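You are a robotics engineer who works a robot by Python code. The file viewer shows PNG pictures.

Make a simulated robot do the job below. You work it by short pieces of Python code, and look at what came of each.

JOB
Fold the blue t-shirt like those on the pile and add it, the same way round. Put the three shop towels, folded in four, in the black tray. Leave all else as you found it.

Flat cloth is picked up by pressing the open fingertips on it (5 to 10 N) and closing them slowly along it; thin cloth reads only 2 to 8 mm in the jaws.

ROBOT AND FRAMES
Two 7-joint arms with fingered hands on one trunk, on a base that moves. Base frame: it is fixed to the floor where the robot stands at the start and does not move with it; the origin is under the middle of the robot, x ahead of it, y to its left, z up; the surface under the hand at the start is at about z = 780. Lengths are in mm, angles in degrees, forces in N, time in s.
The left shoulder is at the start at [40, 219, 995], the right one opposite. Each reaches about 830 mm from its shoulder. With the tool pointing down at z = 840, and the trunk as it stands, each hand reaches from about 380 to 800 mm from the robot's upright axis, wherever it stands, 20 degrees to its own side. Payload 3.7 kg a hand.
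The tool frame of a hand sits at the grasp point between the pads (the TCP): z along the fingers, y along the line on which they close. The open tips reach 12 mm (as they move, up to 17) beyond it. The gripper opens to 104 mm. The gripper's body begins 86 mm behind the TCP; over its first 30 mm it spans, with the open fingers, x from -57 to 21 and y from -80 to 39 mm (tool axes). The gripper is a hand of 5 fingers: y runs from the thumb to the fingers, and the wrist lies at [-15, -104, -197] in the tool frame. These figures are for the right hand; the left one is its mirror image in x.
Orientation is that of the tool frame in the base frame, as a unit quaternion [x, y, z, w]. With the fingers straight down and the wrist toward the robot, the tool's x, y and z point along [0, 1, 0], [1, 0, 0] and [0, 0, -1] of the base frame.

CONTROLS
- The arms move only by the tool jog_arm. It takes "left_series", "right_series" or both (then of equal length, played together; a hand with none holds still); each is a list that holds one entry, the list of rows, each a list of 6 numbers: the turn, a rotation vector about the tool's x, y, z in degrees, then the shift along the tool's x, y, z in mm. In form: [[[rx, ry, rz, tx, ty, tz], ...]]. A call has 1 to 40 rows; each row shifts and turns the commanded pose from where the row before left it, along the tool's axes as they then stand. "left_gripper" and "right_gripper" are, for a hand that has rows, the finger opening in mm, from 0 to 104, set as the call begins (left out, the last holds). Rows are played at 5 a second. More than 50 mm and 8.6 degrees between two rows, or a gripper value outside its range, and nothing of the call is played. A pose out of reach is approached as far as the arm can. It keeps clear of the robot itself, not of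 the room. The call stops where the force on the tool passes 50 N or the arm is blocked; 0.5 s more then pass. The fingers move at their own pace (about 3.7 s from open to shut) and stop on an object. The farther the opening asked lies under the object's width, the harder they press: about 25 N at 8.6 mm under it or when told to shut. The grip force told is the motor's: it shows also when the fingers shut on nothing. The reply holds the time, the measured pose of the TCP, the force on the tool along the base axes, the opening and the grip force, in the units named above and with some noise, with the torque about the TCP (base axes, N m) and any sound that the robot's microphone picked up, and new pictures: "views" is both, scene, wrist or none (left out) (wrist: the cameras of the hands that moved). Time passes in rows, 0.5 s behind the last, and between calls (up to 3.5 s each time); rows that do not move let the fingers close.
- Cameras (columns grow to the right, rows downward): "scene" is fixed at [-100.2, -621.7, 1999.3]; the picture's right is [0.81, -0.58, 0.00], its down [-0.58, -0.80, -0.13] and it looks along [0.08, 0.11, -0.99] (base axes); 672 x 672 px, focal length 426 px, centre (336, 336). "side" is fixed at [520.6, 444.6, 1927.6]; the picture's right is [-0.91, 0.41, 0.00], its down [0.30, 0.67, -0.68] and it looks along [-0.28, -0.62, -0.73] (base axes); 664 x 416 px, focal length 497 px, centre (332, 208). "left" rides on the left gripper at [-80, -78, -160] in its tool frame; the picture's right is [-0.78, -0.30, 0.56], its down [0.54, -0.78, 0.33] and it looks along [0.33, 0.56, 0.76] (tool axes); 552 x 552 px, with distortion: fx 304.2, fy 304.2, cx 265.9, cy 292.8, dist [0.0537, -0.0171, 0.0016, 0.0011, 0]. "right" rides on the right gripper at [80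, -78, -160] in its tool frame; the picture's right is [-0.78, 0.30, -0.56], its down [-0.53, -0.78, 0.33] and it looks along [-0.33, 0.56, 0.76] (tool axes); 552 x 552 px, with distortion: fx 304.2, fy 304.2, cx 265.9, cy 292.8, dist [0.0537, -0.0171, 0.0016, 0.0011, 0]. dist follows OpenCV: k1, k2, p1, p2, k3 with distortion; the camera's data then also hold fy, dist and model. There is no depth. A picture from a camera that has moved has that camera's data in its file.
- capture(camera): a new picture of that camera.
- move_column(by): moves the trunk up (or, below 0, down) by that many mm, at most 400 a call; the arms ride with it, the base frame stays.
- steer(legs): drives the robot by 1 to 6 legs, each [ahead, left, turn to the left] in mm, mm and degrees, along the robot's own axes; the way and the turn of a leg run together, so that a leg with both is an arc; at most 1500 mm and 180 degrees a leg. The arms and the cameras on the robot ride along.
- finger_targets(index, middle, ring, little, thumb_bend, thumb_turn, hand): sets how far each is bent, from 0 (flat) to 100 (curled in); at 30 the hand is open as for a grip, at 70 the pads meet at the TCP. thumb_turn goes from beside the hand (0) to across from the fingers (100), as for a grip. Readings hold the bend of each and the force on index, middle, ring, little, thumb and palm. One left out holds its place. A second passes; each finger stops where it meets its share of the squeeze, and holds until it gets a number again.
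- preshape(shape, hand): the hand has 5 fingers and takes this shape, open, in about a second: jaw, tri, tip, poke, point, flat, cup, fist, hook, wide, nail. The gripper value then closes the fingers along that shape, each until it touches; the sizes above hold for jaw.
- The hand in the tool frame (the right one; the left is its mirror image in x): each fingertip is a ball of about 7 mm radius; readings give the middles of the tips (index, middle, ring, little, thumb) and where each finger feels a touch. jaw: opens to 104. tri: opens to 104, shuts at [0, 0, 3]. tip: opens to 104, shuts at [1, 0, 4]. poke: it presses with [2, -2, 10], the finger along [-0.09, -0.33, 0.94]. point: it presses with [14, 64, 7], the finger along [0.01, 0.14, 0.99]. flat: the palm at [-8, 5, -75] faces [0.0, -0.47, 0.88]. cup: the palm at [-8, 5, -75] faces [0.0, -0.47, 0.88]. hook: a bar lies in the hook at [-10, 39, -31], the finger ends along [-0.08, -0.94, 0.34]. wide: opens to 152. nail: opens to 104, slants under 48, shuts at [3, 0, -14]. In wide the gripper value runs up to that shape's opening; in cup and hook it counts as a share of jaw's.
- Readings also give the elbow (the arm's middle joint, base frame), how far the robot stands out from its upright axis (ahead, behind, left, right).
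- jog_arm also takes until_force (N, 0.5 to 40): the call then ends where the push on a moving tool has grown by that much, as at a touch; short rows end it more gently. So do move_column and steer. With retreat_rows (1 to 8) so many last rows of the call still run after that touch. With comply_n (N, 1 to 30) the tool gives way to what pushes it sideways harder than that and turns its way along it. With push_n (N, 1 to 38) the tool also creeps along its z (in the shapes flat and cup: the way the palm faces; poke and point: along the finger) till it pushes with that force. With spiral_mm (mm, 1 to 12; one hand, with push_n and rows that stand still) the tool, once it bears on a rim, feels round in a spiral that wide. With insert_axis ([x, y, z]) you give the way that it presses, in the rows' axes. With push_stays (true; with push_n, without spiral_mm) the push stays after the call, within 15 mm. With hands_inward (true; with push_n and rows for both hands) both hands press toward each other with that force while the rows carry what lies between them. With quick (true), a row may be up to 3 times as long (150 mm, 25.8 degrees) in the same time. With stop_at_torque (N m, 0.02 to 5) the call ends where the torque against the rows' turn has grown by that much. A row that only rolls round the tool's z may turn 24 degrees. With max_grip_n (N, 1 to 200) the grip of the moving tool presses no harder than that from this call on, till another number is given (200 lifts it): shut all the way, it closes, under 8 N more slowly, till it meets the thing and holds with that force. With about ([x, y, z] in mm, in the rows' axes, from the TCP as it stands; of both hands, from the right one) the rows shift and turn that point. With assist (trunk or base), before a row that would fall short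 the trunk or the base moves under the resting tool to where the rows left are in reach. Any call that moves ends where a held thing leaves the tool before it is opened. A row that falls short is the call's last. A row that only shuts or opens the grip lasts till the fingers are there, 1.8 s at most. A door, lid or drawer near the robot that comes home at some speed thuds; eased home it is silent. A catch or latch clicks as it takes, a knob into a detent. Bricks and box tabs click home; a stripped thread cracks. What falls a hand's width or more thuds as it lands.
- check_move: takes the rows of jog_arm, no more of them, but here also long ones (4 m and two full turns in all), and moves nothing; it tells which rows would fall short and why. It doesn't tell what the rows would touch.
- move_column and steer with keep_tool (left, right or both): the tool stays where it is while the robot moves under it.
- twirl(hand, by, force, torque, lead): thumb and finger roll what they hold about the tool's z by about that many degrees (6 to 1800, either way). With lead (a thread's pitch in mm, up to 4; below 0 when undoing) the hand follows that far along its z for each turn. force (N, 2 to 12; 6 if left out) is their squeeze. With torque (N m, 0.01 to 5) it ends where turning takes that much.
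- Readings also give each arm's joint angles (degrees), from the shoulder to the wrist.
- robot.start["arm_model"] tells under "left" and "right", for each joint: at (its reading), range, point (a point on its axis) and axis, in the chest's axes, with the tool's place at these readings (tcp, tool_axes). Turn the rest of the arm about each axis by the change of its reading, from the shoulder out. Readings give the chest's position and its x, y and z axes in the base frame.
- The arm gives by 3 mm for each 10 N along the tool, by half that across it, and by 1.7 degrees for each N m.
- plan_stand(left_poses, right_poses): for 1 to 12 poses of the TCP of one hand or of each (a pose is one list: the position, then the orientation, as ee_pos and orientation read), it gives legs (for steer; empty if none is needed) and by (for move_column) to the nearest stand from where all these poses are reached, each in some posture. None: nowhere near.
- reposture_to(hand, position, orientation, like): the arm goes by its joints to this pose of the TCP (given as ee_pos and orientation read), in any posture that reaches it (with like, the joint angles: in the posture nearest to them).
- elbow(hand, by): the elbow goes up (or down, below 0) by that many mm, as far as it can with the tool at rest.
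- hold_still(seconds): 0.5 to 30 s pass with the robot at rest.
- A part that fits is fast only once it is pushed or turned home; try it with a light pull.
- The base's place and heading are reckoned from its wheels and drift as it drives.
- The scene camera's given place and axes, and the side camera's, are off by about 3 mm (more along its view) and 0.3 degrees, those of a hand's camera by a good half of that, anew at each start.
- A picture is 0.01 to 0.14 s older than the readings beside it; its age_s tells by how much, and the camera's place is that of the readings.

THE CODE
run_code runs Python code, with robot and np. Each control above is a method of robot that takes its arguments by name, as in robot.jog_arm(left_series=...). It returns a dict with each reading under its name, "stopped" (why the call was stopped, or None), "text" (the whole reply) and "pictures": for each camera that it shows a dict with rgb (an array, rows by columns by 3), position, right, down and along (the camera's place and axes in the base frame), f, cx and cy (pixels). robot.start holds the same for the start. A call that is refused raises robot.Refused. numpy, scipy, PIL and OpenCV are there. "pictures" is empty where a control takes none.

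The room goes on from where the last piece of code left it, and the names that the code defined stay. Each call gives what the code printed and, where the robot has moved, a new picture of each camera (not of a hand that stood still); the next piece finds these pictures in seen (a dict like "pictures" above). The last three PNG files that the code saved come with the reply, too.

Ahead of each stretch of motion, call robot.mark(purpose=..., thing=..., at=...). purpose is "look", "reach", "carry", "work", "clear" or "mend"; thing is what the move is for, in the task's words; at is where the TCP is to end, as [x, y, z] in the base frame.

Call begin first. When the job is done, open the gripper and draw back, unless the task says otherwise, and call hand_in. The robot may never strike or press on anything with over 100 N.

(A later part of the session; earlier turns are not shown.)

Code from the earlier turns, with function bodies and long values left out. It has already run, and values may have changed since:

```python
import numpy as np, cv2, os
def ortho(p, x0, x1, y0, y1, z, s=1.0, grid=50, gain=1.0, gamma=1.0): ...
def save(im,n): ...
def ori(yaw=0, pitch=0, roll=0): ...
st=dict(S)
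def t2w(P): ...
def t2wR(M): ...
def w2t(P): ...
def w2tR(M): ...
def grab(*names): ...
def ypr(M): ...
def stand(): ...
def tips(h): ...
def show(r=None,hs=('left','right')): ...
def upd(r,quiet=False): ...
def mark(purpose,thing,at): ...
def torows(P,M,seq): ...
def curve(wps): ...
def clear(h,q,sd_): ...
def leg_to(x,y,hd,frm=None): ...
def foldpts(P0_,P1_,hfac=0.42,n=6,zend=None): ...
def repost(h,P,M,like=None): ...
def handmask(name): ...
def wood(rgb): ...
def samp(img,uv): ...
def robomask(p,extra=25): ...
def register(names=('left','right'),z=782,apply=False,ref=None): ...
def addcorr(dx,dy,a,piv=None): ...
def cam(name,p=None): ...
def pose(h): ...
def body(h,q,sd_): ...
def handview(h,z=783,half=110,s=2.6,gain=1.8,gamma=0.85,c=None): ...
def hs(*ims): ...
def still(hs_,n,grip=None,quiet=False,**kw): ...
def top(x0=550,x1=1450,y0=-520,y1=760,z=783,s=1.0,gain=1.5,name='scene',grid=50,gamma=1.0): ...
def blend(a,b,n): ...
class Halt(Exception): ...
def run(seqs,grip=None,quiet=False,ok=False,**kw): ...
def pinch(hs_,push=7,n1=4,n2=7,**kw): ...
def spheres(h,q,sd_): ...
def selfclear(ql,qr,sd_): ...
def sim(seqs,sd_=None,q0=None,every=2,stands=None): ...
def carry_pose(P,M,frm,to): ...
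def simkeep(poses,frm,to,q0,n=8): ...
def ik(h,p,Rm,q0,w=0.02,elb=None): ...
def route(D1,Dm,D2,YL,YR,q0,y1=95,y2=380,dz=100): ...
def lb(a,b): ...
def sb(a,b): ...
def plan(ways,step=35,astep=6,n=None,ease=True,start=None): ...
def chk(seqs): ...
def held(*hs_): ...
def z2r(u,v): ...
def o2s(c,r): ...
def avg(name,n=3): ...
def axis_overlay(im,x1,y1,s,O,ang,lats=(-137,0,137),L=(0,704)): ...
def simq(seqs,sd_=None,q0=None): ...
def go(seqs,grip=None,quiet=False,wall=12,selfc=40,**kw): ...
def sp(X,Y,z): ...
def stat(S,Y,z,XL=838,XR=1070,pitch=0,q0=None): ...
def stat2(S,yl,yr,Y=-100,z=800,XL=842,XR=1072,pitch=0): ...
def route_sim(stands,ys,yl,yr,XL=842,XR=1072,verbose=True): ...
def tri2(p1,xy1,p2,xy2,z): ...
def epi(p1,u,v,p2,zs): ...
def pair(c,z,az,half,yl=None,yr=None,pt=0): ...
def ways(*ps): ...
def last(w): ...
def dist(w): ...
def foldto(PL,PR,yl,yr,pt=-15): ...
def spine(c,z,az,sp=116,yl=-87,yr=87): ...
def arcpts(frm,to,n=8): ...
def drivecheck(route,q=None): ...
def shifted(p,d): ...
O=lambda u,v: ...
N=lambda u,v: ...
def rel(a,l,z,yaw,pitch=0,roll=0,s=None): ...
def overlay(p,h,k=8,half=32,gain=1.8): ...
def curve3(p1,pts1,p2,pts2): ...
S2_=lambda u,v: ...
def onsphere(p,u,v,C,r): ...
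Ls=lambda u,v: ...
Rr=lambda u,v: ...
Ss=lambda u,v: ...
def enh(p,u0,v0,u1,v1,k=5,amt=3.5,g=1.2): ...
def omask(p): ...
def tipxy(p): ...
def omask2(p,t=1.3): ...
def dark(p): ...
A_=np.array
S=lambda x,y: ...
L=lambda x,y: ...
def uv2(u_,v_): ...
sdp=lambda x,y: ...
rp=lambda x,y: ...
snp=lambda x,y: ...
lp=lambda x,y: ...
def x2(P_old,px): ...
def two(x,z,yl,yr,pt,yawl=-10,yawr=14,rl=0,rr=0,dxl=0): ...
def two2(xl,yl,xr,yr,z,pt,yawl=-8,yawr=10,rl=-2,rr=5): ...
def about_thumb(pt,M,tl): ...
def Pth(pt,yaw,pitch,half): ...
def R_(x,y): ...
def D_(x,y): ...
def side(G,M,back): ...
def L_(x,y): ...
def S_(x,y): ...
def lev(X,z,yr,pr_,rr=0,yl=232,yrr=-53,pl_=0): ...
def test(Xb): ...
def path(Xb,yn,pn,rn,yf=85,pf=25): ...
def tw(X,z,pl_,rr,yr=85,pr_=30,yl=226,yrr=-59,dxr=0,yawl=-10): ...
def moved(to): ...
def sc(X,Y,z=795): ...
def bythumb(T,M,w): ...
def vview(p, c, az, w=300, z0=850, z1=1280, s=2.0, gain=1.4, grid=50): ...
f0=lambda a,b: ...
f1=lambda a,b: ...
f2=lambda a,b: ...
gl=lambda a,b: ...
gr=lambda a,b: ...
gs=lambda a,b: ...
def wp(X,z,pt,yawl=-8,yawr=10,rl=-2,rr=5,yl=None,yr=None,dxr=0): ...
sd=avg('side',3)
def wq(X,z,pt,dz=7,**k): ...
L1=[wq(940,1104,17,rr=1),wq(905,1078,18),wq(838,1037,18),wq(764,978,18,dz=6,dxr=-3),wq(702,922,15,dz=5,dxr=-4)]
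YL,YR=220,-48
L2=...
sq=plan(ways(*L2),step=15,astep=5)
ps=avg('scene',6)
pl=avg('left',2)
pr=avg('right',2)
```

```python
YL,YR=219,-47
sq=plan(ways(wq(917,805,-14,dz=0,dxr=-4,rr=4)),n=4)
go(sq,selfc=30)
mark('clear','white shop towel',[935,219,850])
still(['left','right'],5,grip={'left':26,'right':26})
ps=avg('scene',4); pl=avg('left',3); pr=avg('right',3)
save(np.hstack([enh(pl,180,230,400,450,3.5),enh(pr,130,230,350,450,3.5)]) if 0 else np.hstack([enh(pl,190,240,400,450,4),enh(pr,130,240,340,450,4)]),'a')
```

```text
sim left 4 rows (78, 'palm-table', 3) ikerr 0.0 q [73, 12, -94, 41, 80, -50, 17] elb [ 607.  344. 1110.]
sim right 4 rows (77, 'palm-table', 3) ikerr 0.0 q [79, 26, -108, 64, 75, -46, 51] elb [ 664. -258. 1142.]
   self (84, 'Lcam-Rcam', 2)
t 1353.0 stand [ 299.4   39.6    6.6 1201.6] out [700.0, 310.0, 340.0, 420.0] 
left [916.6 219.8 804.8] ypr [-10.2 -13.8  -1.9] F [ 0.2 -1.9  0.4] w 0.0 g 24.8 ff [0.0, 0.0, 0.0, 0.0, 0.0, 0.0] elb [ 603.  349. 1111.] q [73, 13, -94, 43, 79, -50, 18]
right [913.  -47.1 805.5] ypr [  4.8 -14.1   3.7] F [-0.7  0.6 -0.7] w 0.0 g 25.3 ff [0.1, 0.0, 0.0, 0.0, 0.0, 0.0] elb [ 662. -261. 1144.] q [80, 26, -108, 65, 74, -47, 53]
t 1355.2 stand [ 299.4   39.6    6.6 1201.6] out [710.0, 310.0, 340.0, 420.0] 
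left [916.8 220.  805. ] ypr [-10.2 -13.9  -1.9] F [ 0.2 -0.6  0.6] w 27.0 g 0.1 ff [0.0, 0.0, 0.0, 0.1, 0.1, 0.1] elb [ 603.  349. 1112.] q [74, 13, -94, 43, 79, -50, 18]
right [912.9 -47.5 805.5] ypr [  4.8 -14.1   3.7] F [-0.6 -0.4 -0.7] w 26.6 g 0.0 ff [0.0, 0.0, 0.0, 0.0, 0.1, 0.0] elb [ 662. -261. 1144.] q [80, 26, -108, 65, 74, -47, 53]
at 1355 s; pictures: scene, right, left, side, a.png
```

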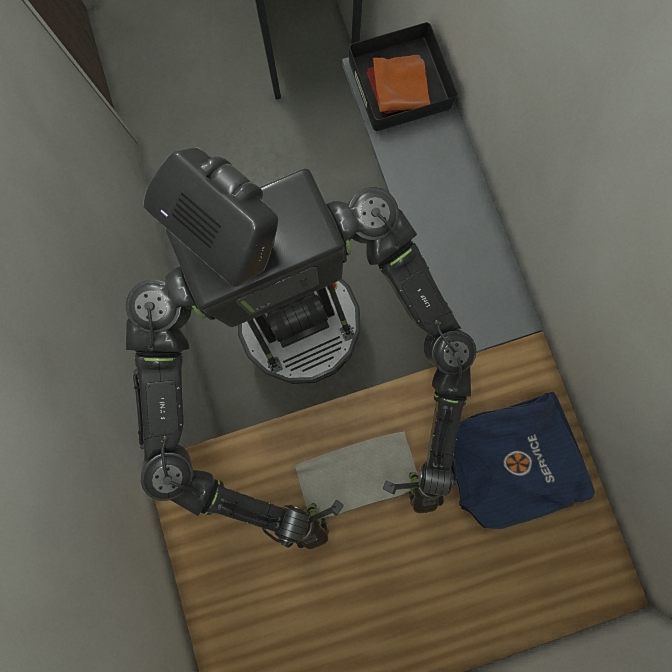

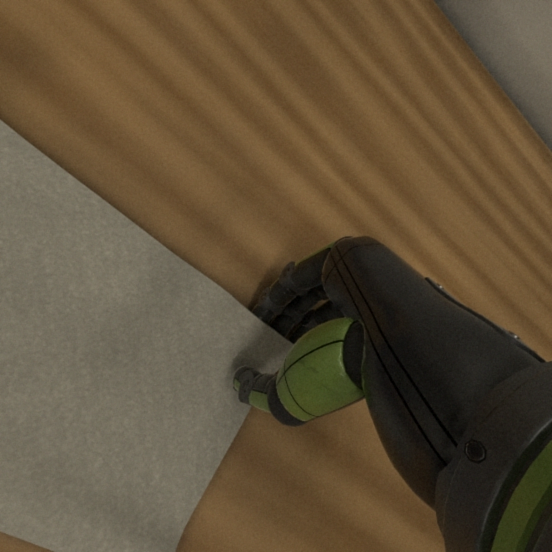

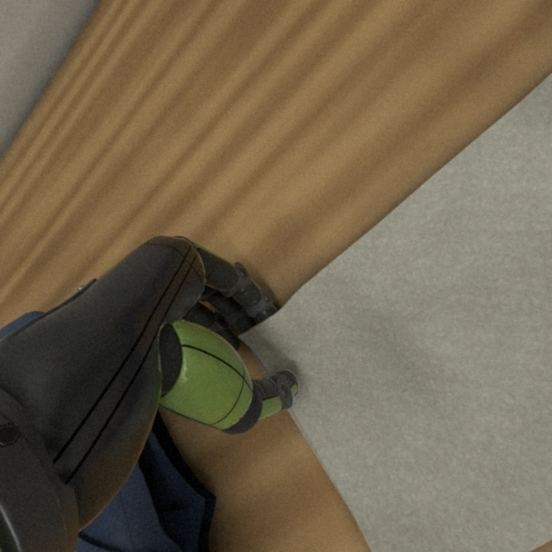

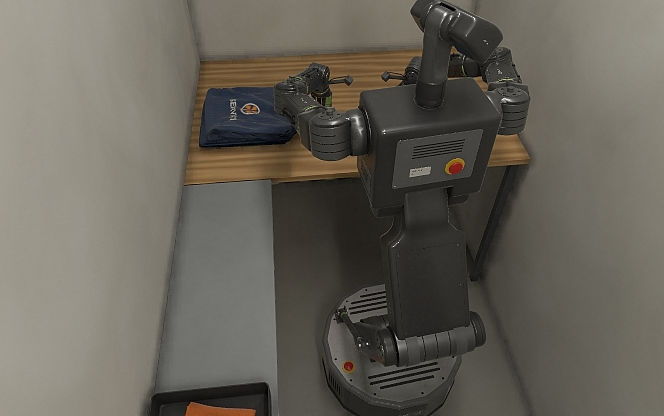

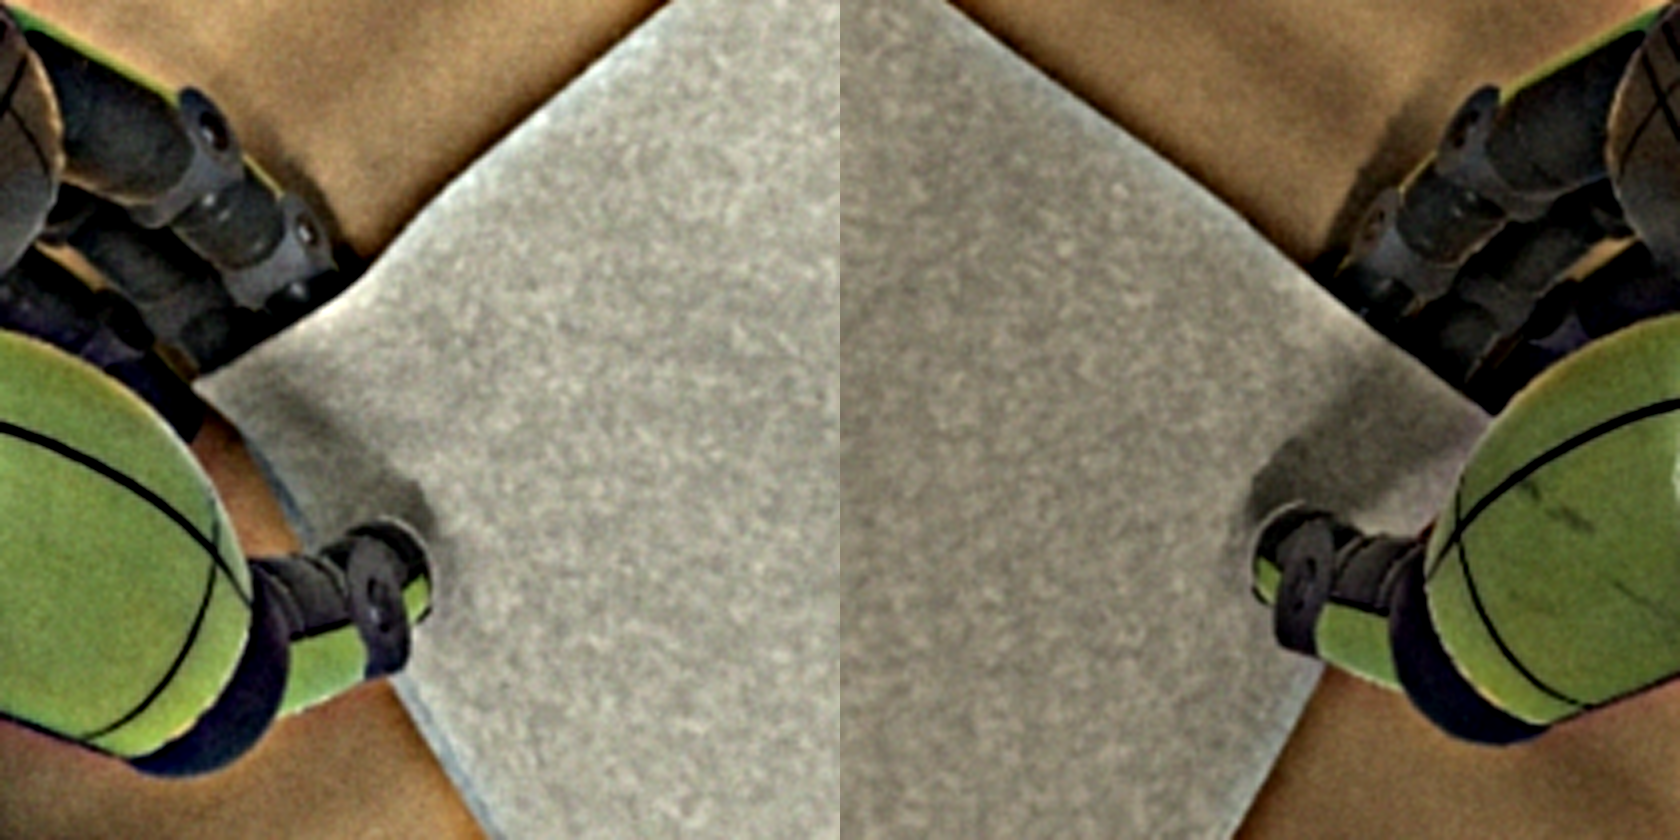

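```python
sq=plan(ways(wq(930,807,-9,dz=0,dxr=-3,rr=3),wq(941,818,-4,dz=0,dxr=-2,rr=2),wq(935,875,0,dz=0,rr=0,yawl=-18,yawr=16,yl=212,yr=-40)),step=11,astep=4); print(len(sq['left']))
go(sq,selfc=30)
ps=avg('scene',6); pl=avg('left',3); pr=avg('right',3)
save(np.hstack([ortho(p,730,990,-120,290,787,1.55,50,1.2) for p in (ps,pl,pr)]),'a')
save(np.hstack([enh(pl,200,150,552,552,2),enh(pr,0,150,352,552,2)]),'b')
```

```text
11
sim left 11 rows (78, 'palm-table', 0) ikerr 0.0 q [78, 23, -94, 61, 73, -42, 21] elb [ 593.  400. 1137.]
sim right 11 rows (78, 'palm-table', 0) ikerr 0.0 q [87, 31, -110, 77, 59, -42, 56] elb [ 659. -287. 1179.]
   self (84, 'Lcam-Rcam', 0)
t 1357.8 stand [ 299.4   39.6    6.6 1202.4] out [720.0, 310.0, 400.0, 450.0] 
left [934.5 211.8 875.8] ypr [-18.    0.   -1.8] F [ 0.3 -0.   0.2] w 27.0 g 0.1 ff [0.0, 0.0, 0.0, 0.1, 0.1, 0.0] elb [ 591.  402. 1146.] q [79, 23, -96, 62, 74, -40, 23]
right [934.4 -39.1 875.4] ypr [16.4  0.1 -0. ] F [-0.9 -0.3 -1. ] w 26.6 g 0.1 ff [0.0, 0.0, 0.0, 0.0, 0.1, 0.0] elb [ 657. -289. 1183.] q [87, 31, -110, 78, 59, -42, 57]
at 1358 s; pictures: scene, right, left, side, a.png, b.png
```

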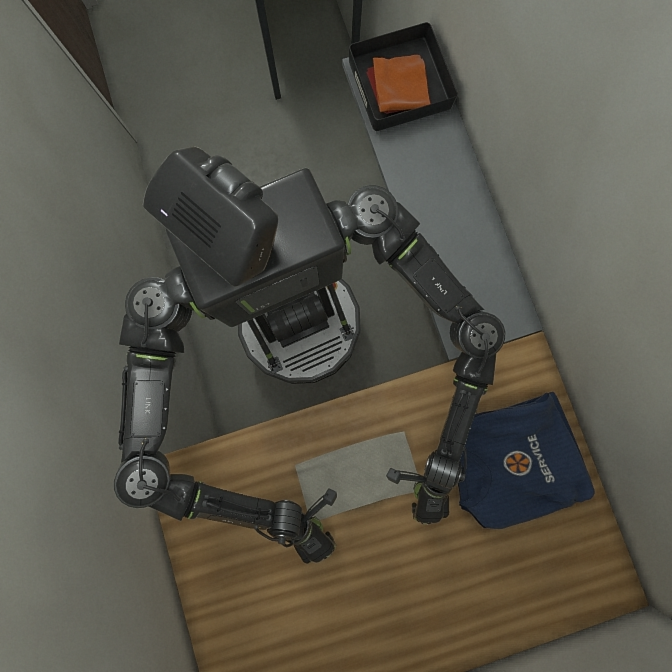

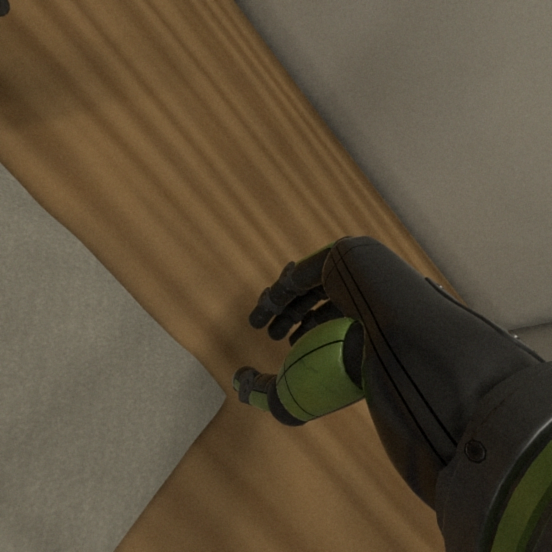

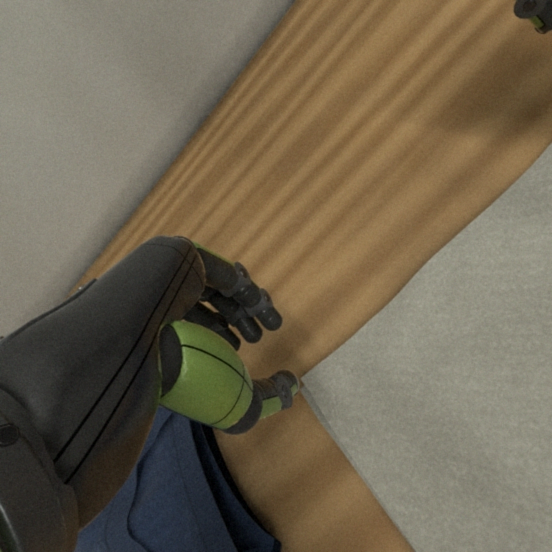

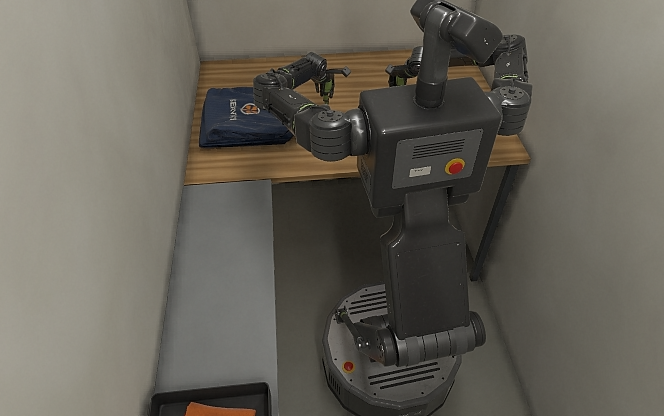

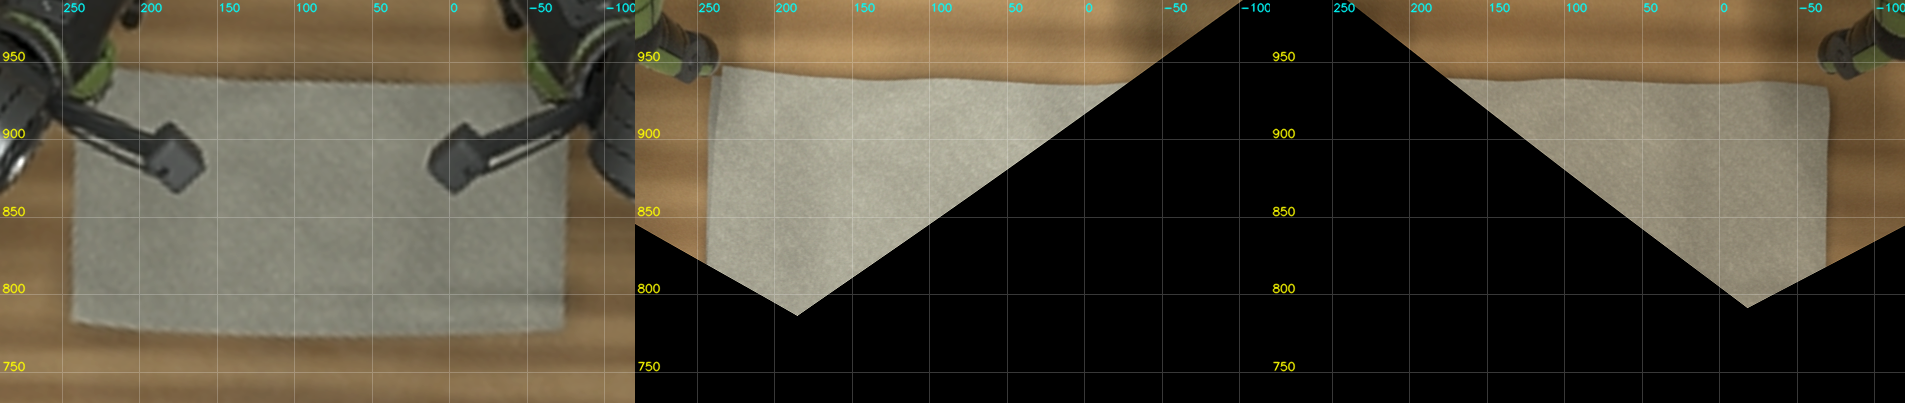

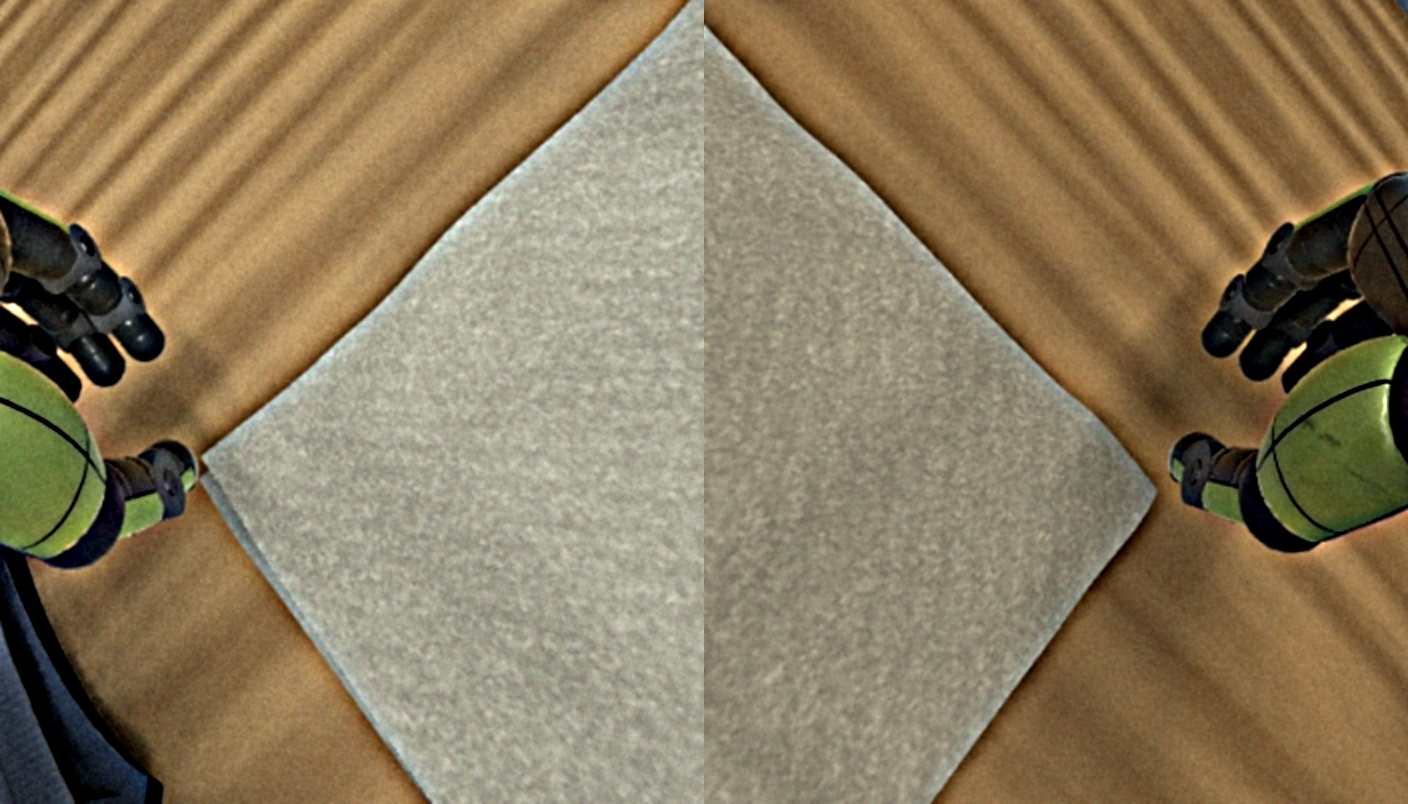

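```python
CS=(852,84.5)
mid={'left':(A_([850,160,890.]),ori(-55)),'right':(A_([925,15,890.]),ori(52))}
sq=plan(ways(mid,spine(CS,880,-1,112)),step=22,astep=6.5); print(len(sq['left']))
print(simq(sq)[1])
```

```text
14
sim left 14 rows (151, 'palm-table', 0) ikerr 0.0 q [73, 20, -87, 72, 104, -57, -52] elb [ 595.  384. 1117.]
sim right 14 rows (119, 'elb-Rwall', 0) ikerr 0.0 q [76, 11, -85, 40, 112, -59, -61] elb [ 672. -176. 1128.]
   self (19, 'Llf-Rif', 10)
at 1358 s; pictures: none, as the robot has not moved
```

```python
mark('reach','white shop towel',[796,85,797])
go(sq,selfc=12,grip={'left':48,'right':48})
upd(robot.move_column(by=-48))
pl=avg('left',3); pr=avg('right',3); ps=avg('scene',4)
save(np.hstack([handview('left',787,110,2.6,1.2,1.0),handview('right',787,110,2.6,1.2,1.0)]),'a')
save(ortho(ps,730,990,-120,290,787,2,50,1.2),'b')
```

```text
sim left 14 rows (151, 'palm-table', 0) ikerr 0.0 q [73, 20, -87, 72, 104, -57, -52] elb [ 595.  384. 1117.]
sim right 14 rows (119, 'elb-Rwall', 0) ikerr 0.0 q [76, 11, -85, 40, 112, -59, -61] elb [ 672. -176. 1128.]
   self (19, 'Llf-Rif', 10)
t 1361.7 stand [ 299.4   39.6    6.6 1202. ] out [680.0, 310.0, 380.0, 330.0] 
left [796.2  85.7 879.9] ypr [-88.    0.1   0.3] F [0.6 0.1 0.2] w 47.4 g 0.0 ff [0.1, 0.0, 0.0, 0.0, 0.1, 0.2] elb [ 592.  386. 1119.] q [74, 20, -87, 73, 104, -57, -51]
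right [908.3  83.  880. ] ypr [86.   0.2  0.1] F [-0.7 -0.1 -0.7] w 47.0 g 0.1 ff [0.0, 0.0, 0.0, 0.0, 0.1, 0.0] elb [ 672. -182. 1131.] q [77, 12, -87, 42, 113, -58, -60]
t 1362.9 stand [ 299.4   39.6    6.6 1153.6] out [680.0, 350.0, 380.0, 330.0] 
left [795.5  85.2 831.3] ypr [-88.    0.1   0.3] F [0.1 0.1 0.4] w 47.4 g 0.2 ff [0.0, 0.1, 0.0, 0.0, 0.0, 0.1] elb [ 593.  386. 1074.] q [75, 20, -88, 73, 105, -56, -52]
right [908.7  83.1 832.7] ypr [86.   0.3  0.1] F [-0.9 -0.1 -0.6] w 47.0 g 0.1 ff [0.1, 0.1, 0.1, 0.1, 0.0, 0.0] elb [ 673. -181. 1086.] q [78, 11, -89, 42, 116, -58, -61]
at 1363 s; pictures: scene, right, left, side, a.png, b.png
```

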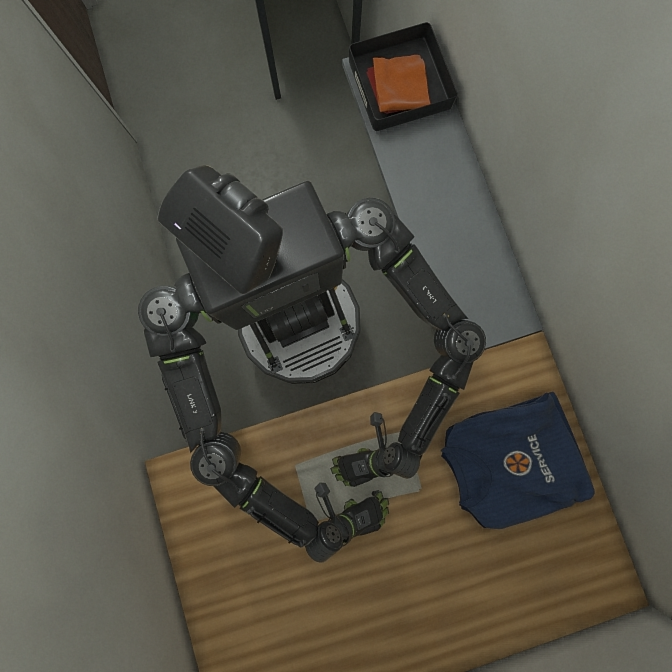

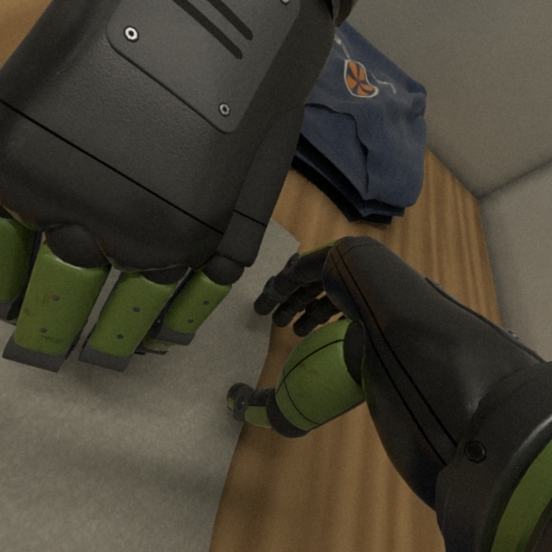

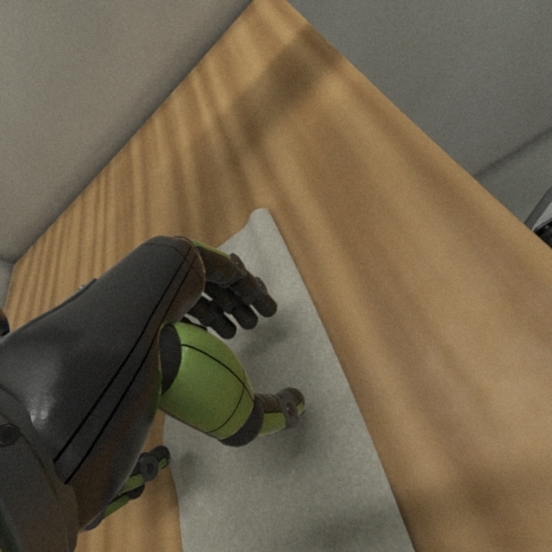

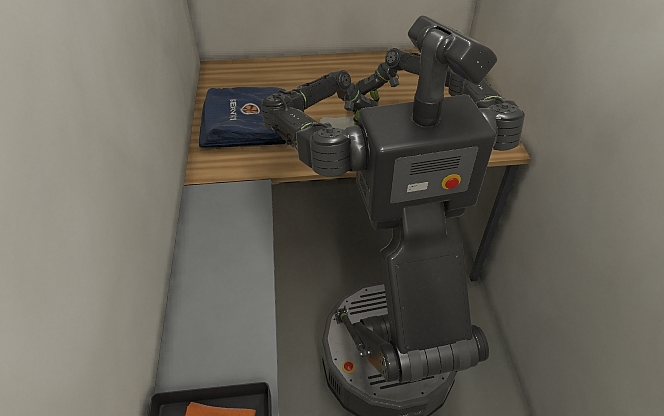

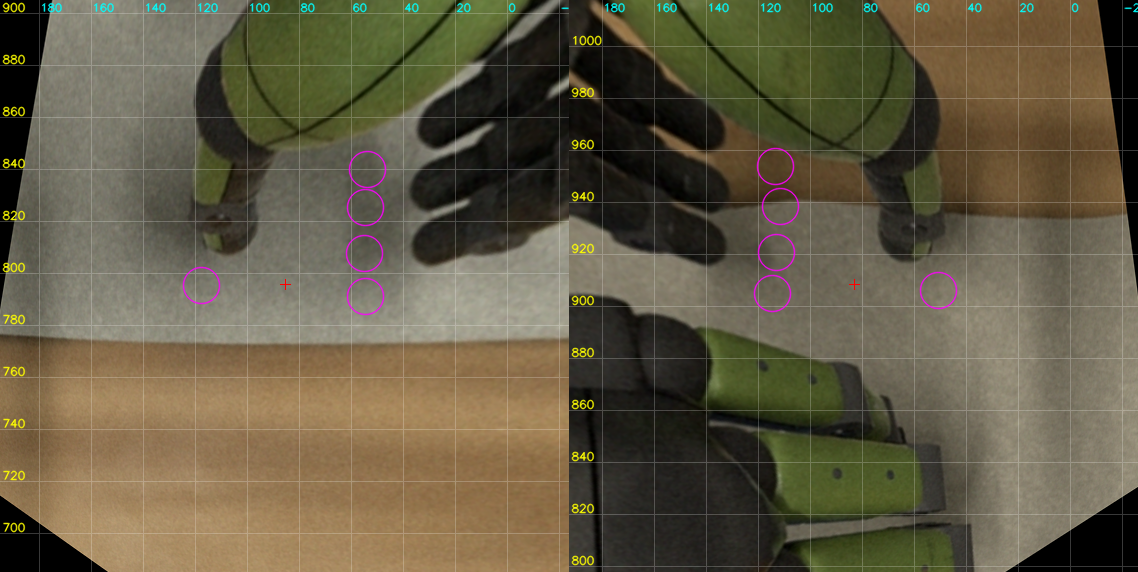

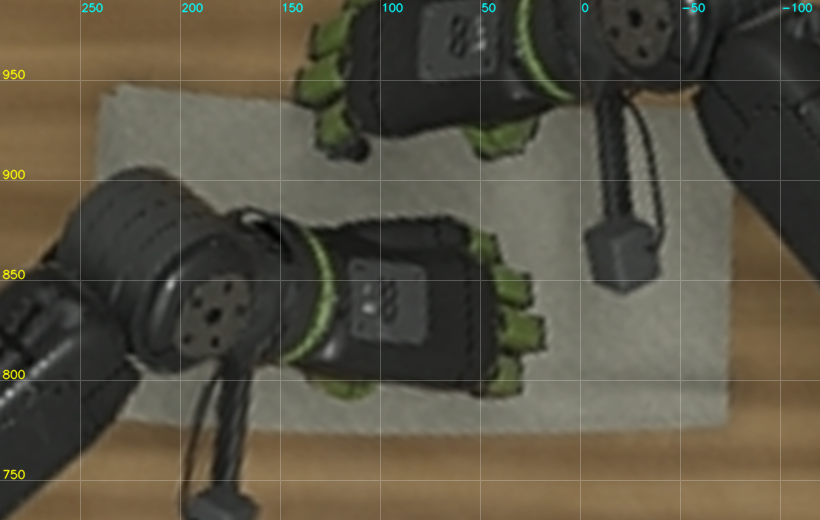

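```python
sq=plan(ways(spine(CS,802,-1,112)),step=10)
go(sq,selfc=12)
pinch(['left','right'],7,n1=3,n2=9)
print(st['left_fingertips'],st['right_fingertips'])
pl=avg('left',3); pr=avg('right',3); ps=avg('scene',4)
save(np.hstack([enh(pl,150,180,450,480,3),enh(pr,100,180,400,480,3)]),'a')
save(ortho(ps,730,990,-120,290,787,2,50,1.2),'b')
```

```text
sim left 5 rows (76, 'palm-table', 4) ikerr 0.0 q [72, 19, -89, 69, 105, -55, -55] elb [ 594.  378. 1057.]
sim right 5 rows (76, 'palm-table', 4) ikerr 0.0 q [74, 8, -89, 35, 116, -57, -66] elb [ 670. -163. 1069.]
   self (24, 'Lpalm-Rpalm', 4)
t 1364.6 stand [ 299.4   39.6    6.6 1153.6] out [680.0, 350.0, 370.0, 320.0] 
left [796.   85.1 802.3] ypr [-88.    0.   -0.2] F [ 0.5 -0.   0.8] w 47.4 g 0.1 ff [0.1, 0.0, 0.0, 0.0, 0.0, 0.0] elb [ 591.  378. 1058.] q [72, 19, -88, 70, 105, -55, -54]
right [908.1  83.3 801.6] ypr [86.   0.2  0.1] F [-0.9 -0.3 -0.7] w 47.0 g 0.1 ff [0.0, 0.0, 0.1, 0.1, 0.0, 0.0] elb [ 668. -168. 1069.] q [74, 9, -88, 37, 115, -57, -65]
t 1371.0 stand [ 299.5   39.5    6.6 1153.6] out [680.0, 350.0, 370.0, 310.0] 
left [796.3  85.  794. ] ypr [-88.1   0.3  -0.2] F [-0.5  0.3  7.5] w 0.0 g 25.2 ff [0.1, 0.0, 0.0, 0.1, 0.1, 0.0] elb [ 590.  375. 1051.] q [70, 18, -88, 68, 105, -55, -56]
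right [907.9  85.1 792.9] ypr [86. -0.  0.] F [-1.9 -0.1  8.5] w 0.0 g 24.5 ff [0.1, 0.1, 0.1, 0.1, 0.0, 0.1] elb [ 667. -159. 1063.] q [73, 7, -87, 33, 115, -57, -67]
[[-4.9, 3.9, 4.0], [11.7, 6.1, 3.8], [27.9, 0.5, 0.9], [43.4, 2.4, -11.4], [4.5, -5.4, 3.5]] [[7.8, 4.3, 3.9], [-13.2, 3.3, 3.5], [-27.4, -1.2, 0.2], [-43.0, 2.0, -12.7], [2.4, -11.7, 4.3]]
at 1371 s; pictures: scene, right, left, side, a.png, b.png
```

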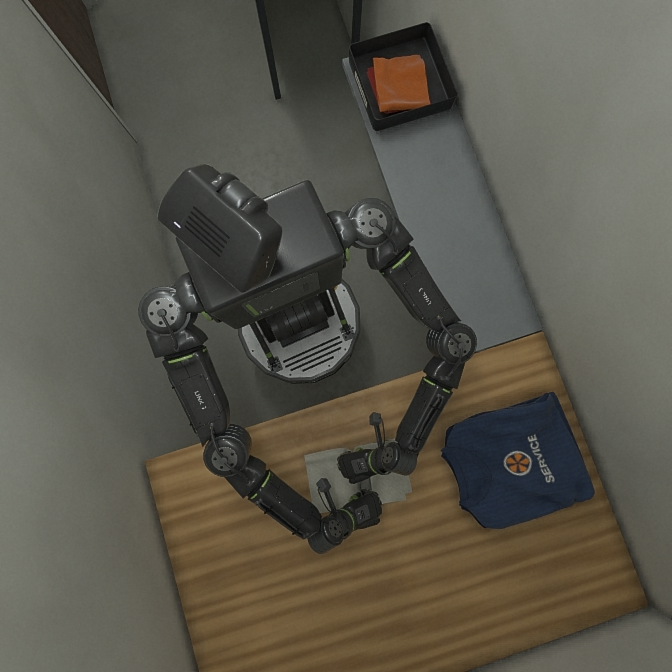

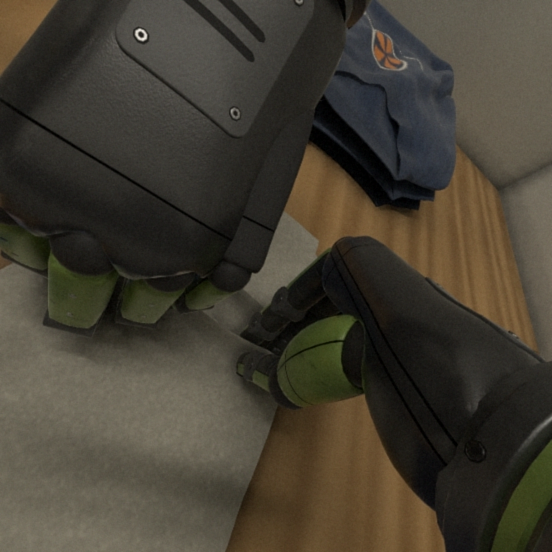

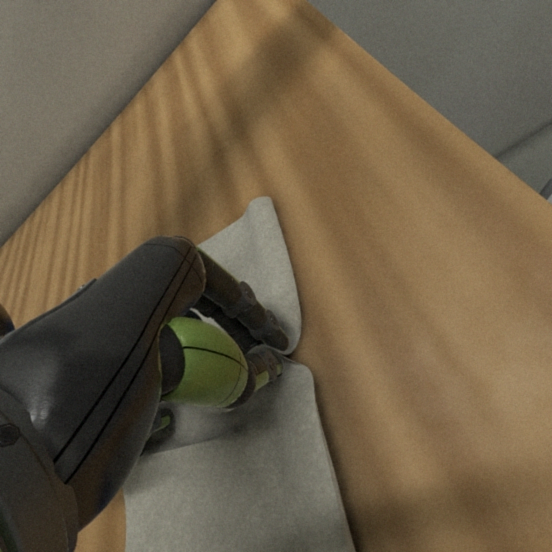

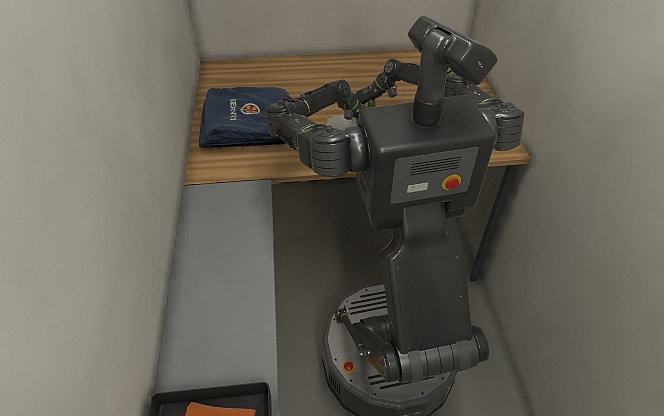

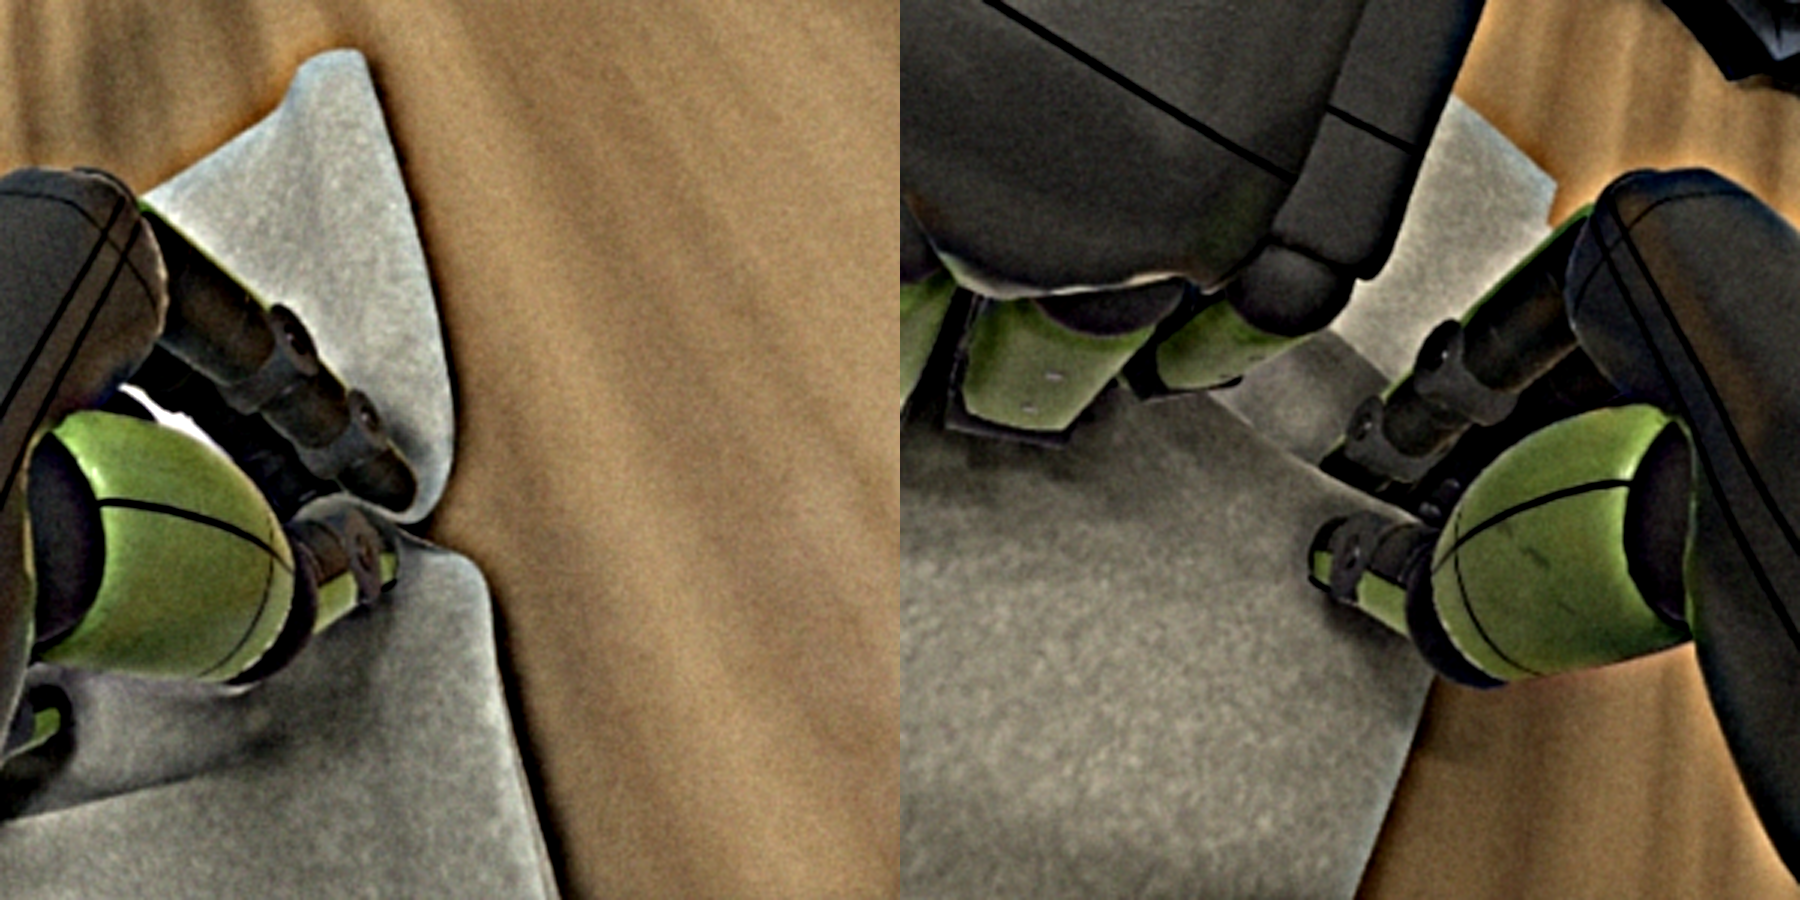

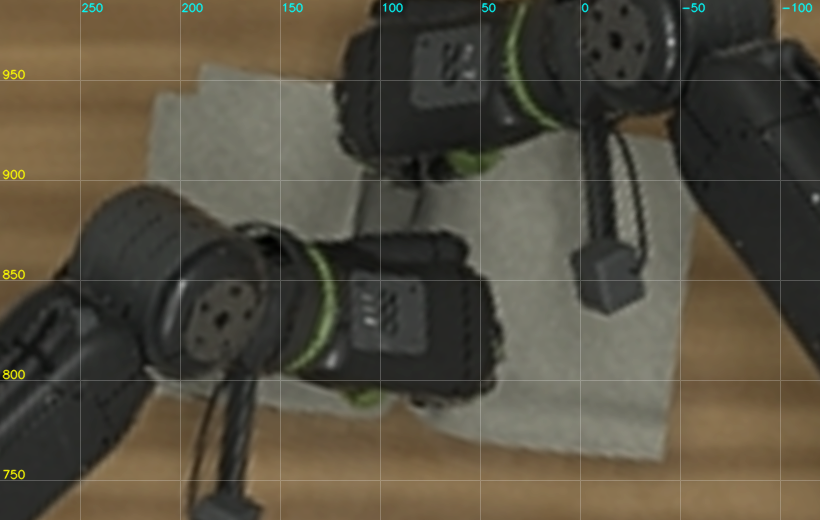

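```python
pl=avg('left',5); pr=avg('right',5); ps=avg('scene',8); sd=avg('side',6)
save(np.hstack([ortho(p,730,990,-100,260,787,2.4,20,1.25) for p in (pl,pr)]),'a')
save(np.hstack([ortho(p,730,990,-100,260,787,2.4,20,1.25) for p in (ps,sd)]),'b')
```

```text
at 1371 s; pictures: a.png, b.png
```

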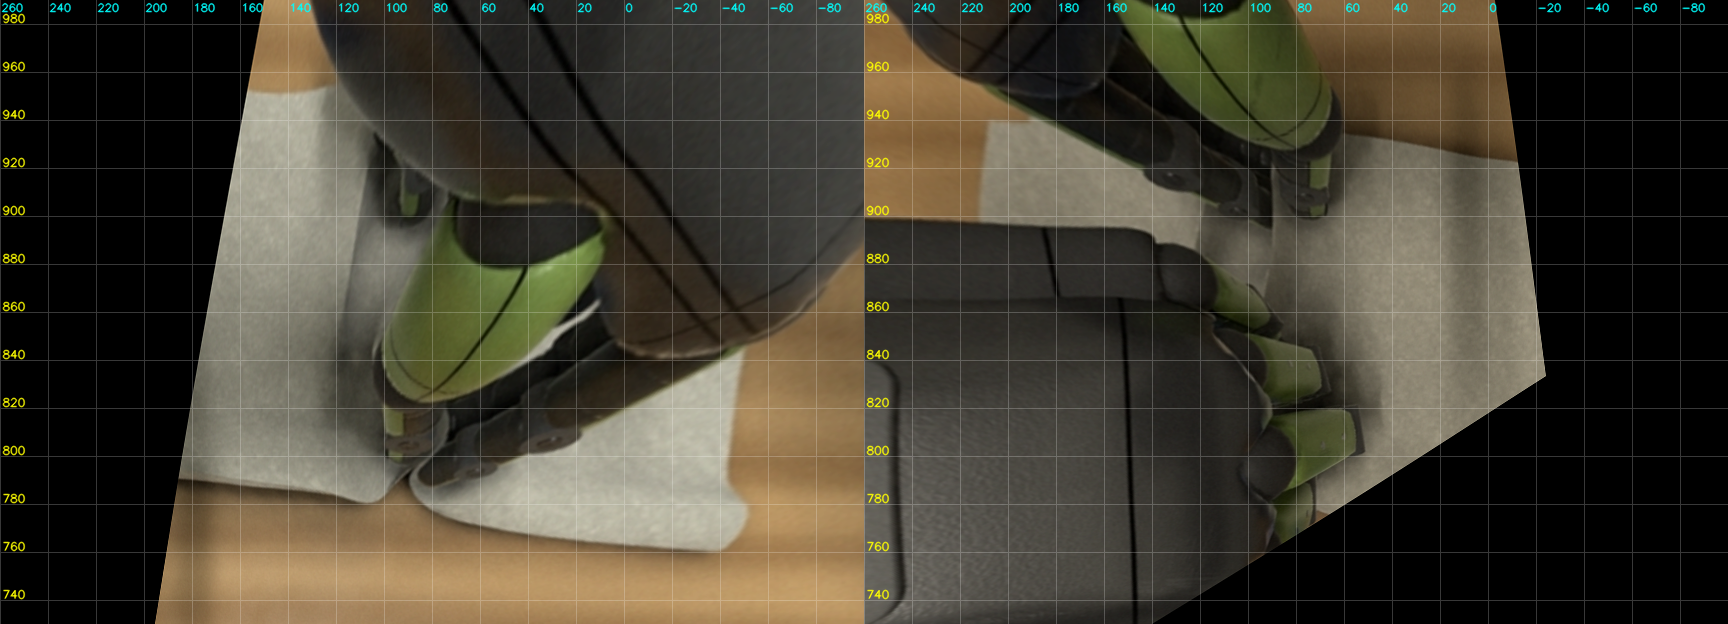

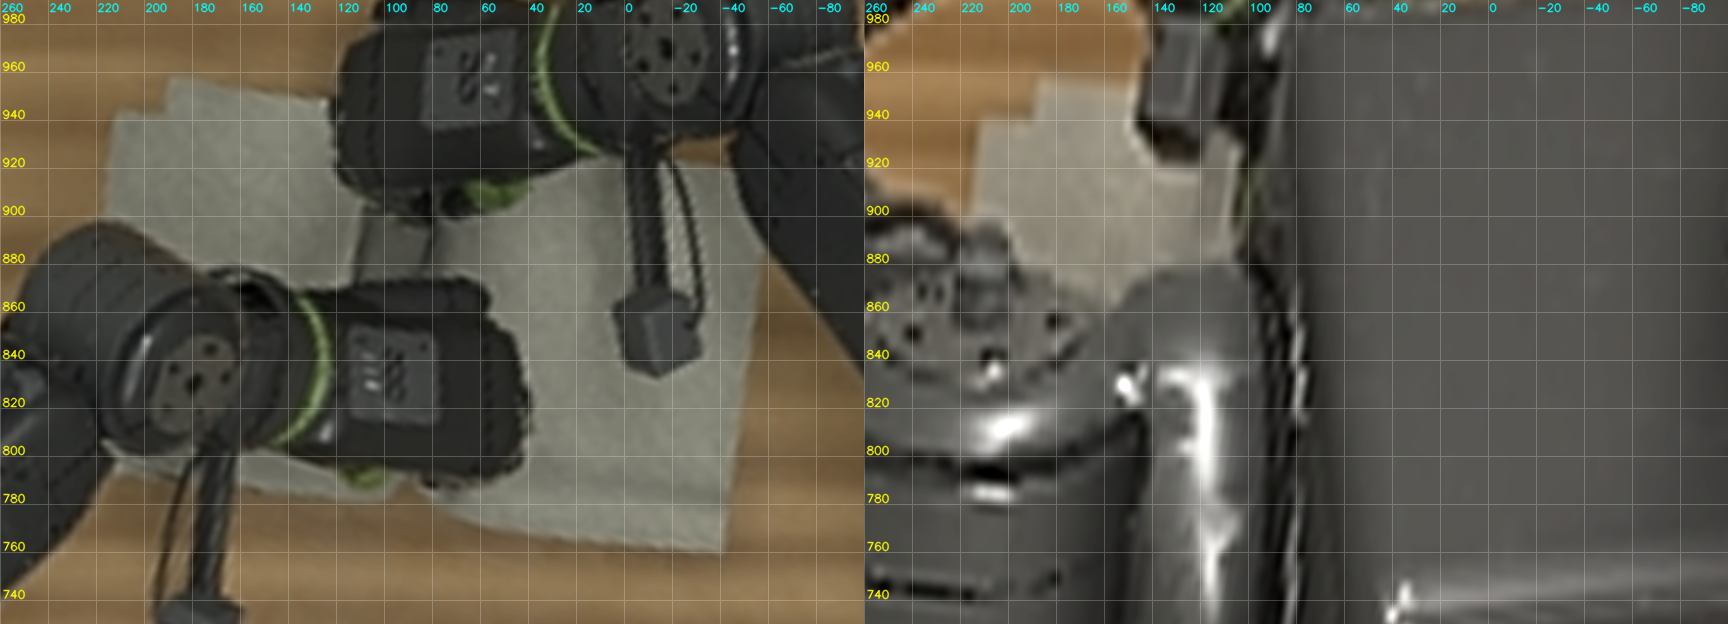

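```python
mark('mend','white shop towel',pose('left')[0])
still(['left','right'],10,{'left':54,'right':54})
print(st['left_finger_forces'] if 'left_finger_forces' in st else '',st['left_fingertips'],st['right_fingertips'])
pl=avg('left',4); pr=avg('right',4); ps=avg('scene',8); sd=avg('side',6)
save(np.hstack([ortho(p,730,990,-100,260,787,2.4,20,1.25) for p in (pl,pr)]),'a')
save(np.hstack([ortho(p,730,990,-100,260,787,2.4,20,1.25) for p in (ps,sd)]),'b')
```

```text
t 1374.9 stand [ 299.4   39.6    6.6 1153.6] out [680.0, 350.0, 370.0, 310.0] 
left [797.4  85.3 794.8] ypr [-88.1   0.3  -0.2] F [ 0.3 -0.4  0.6] w 54.8 g 0.1 ff [0.0, 0.0, 0.0, 0.0, 0.1, 0.0] elb [ 590.  376. 1052.] q [70, 18, -88, 69, 104, -55, -56]
right [908.4  85.8 793.2] ypr [86.   0.1  0.1] F [-1.  -0.  -0.7] w 54.0 g 0.1 ff [0.0, 0.0, 0.0, 0.0, 0.1, 0.0] elb [ 667. -160. 1064.] q [73, 8, -87, 34, 114, -57, -66]
 [[-5.7, 34.1, 3.5], [10.8, 34.2, 3.9], [27.2, 33.6, 0.1], [43.1, 37.3, -11.9], [-0.2, -34.7, 3.1]] [[6.5, 33.7, 4.2], [-11.2, 34.2, 3.0], [-27.0, 33.9, 0.0], [-43.5, 36.0, -12.3], [-0.4, -35.0, 3.1]]
at 1375 s; pictures: scene, right, left, side, a.png, b.png
```

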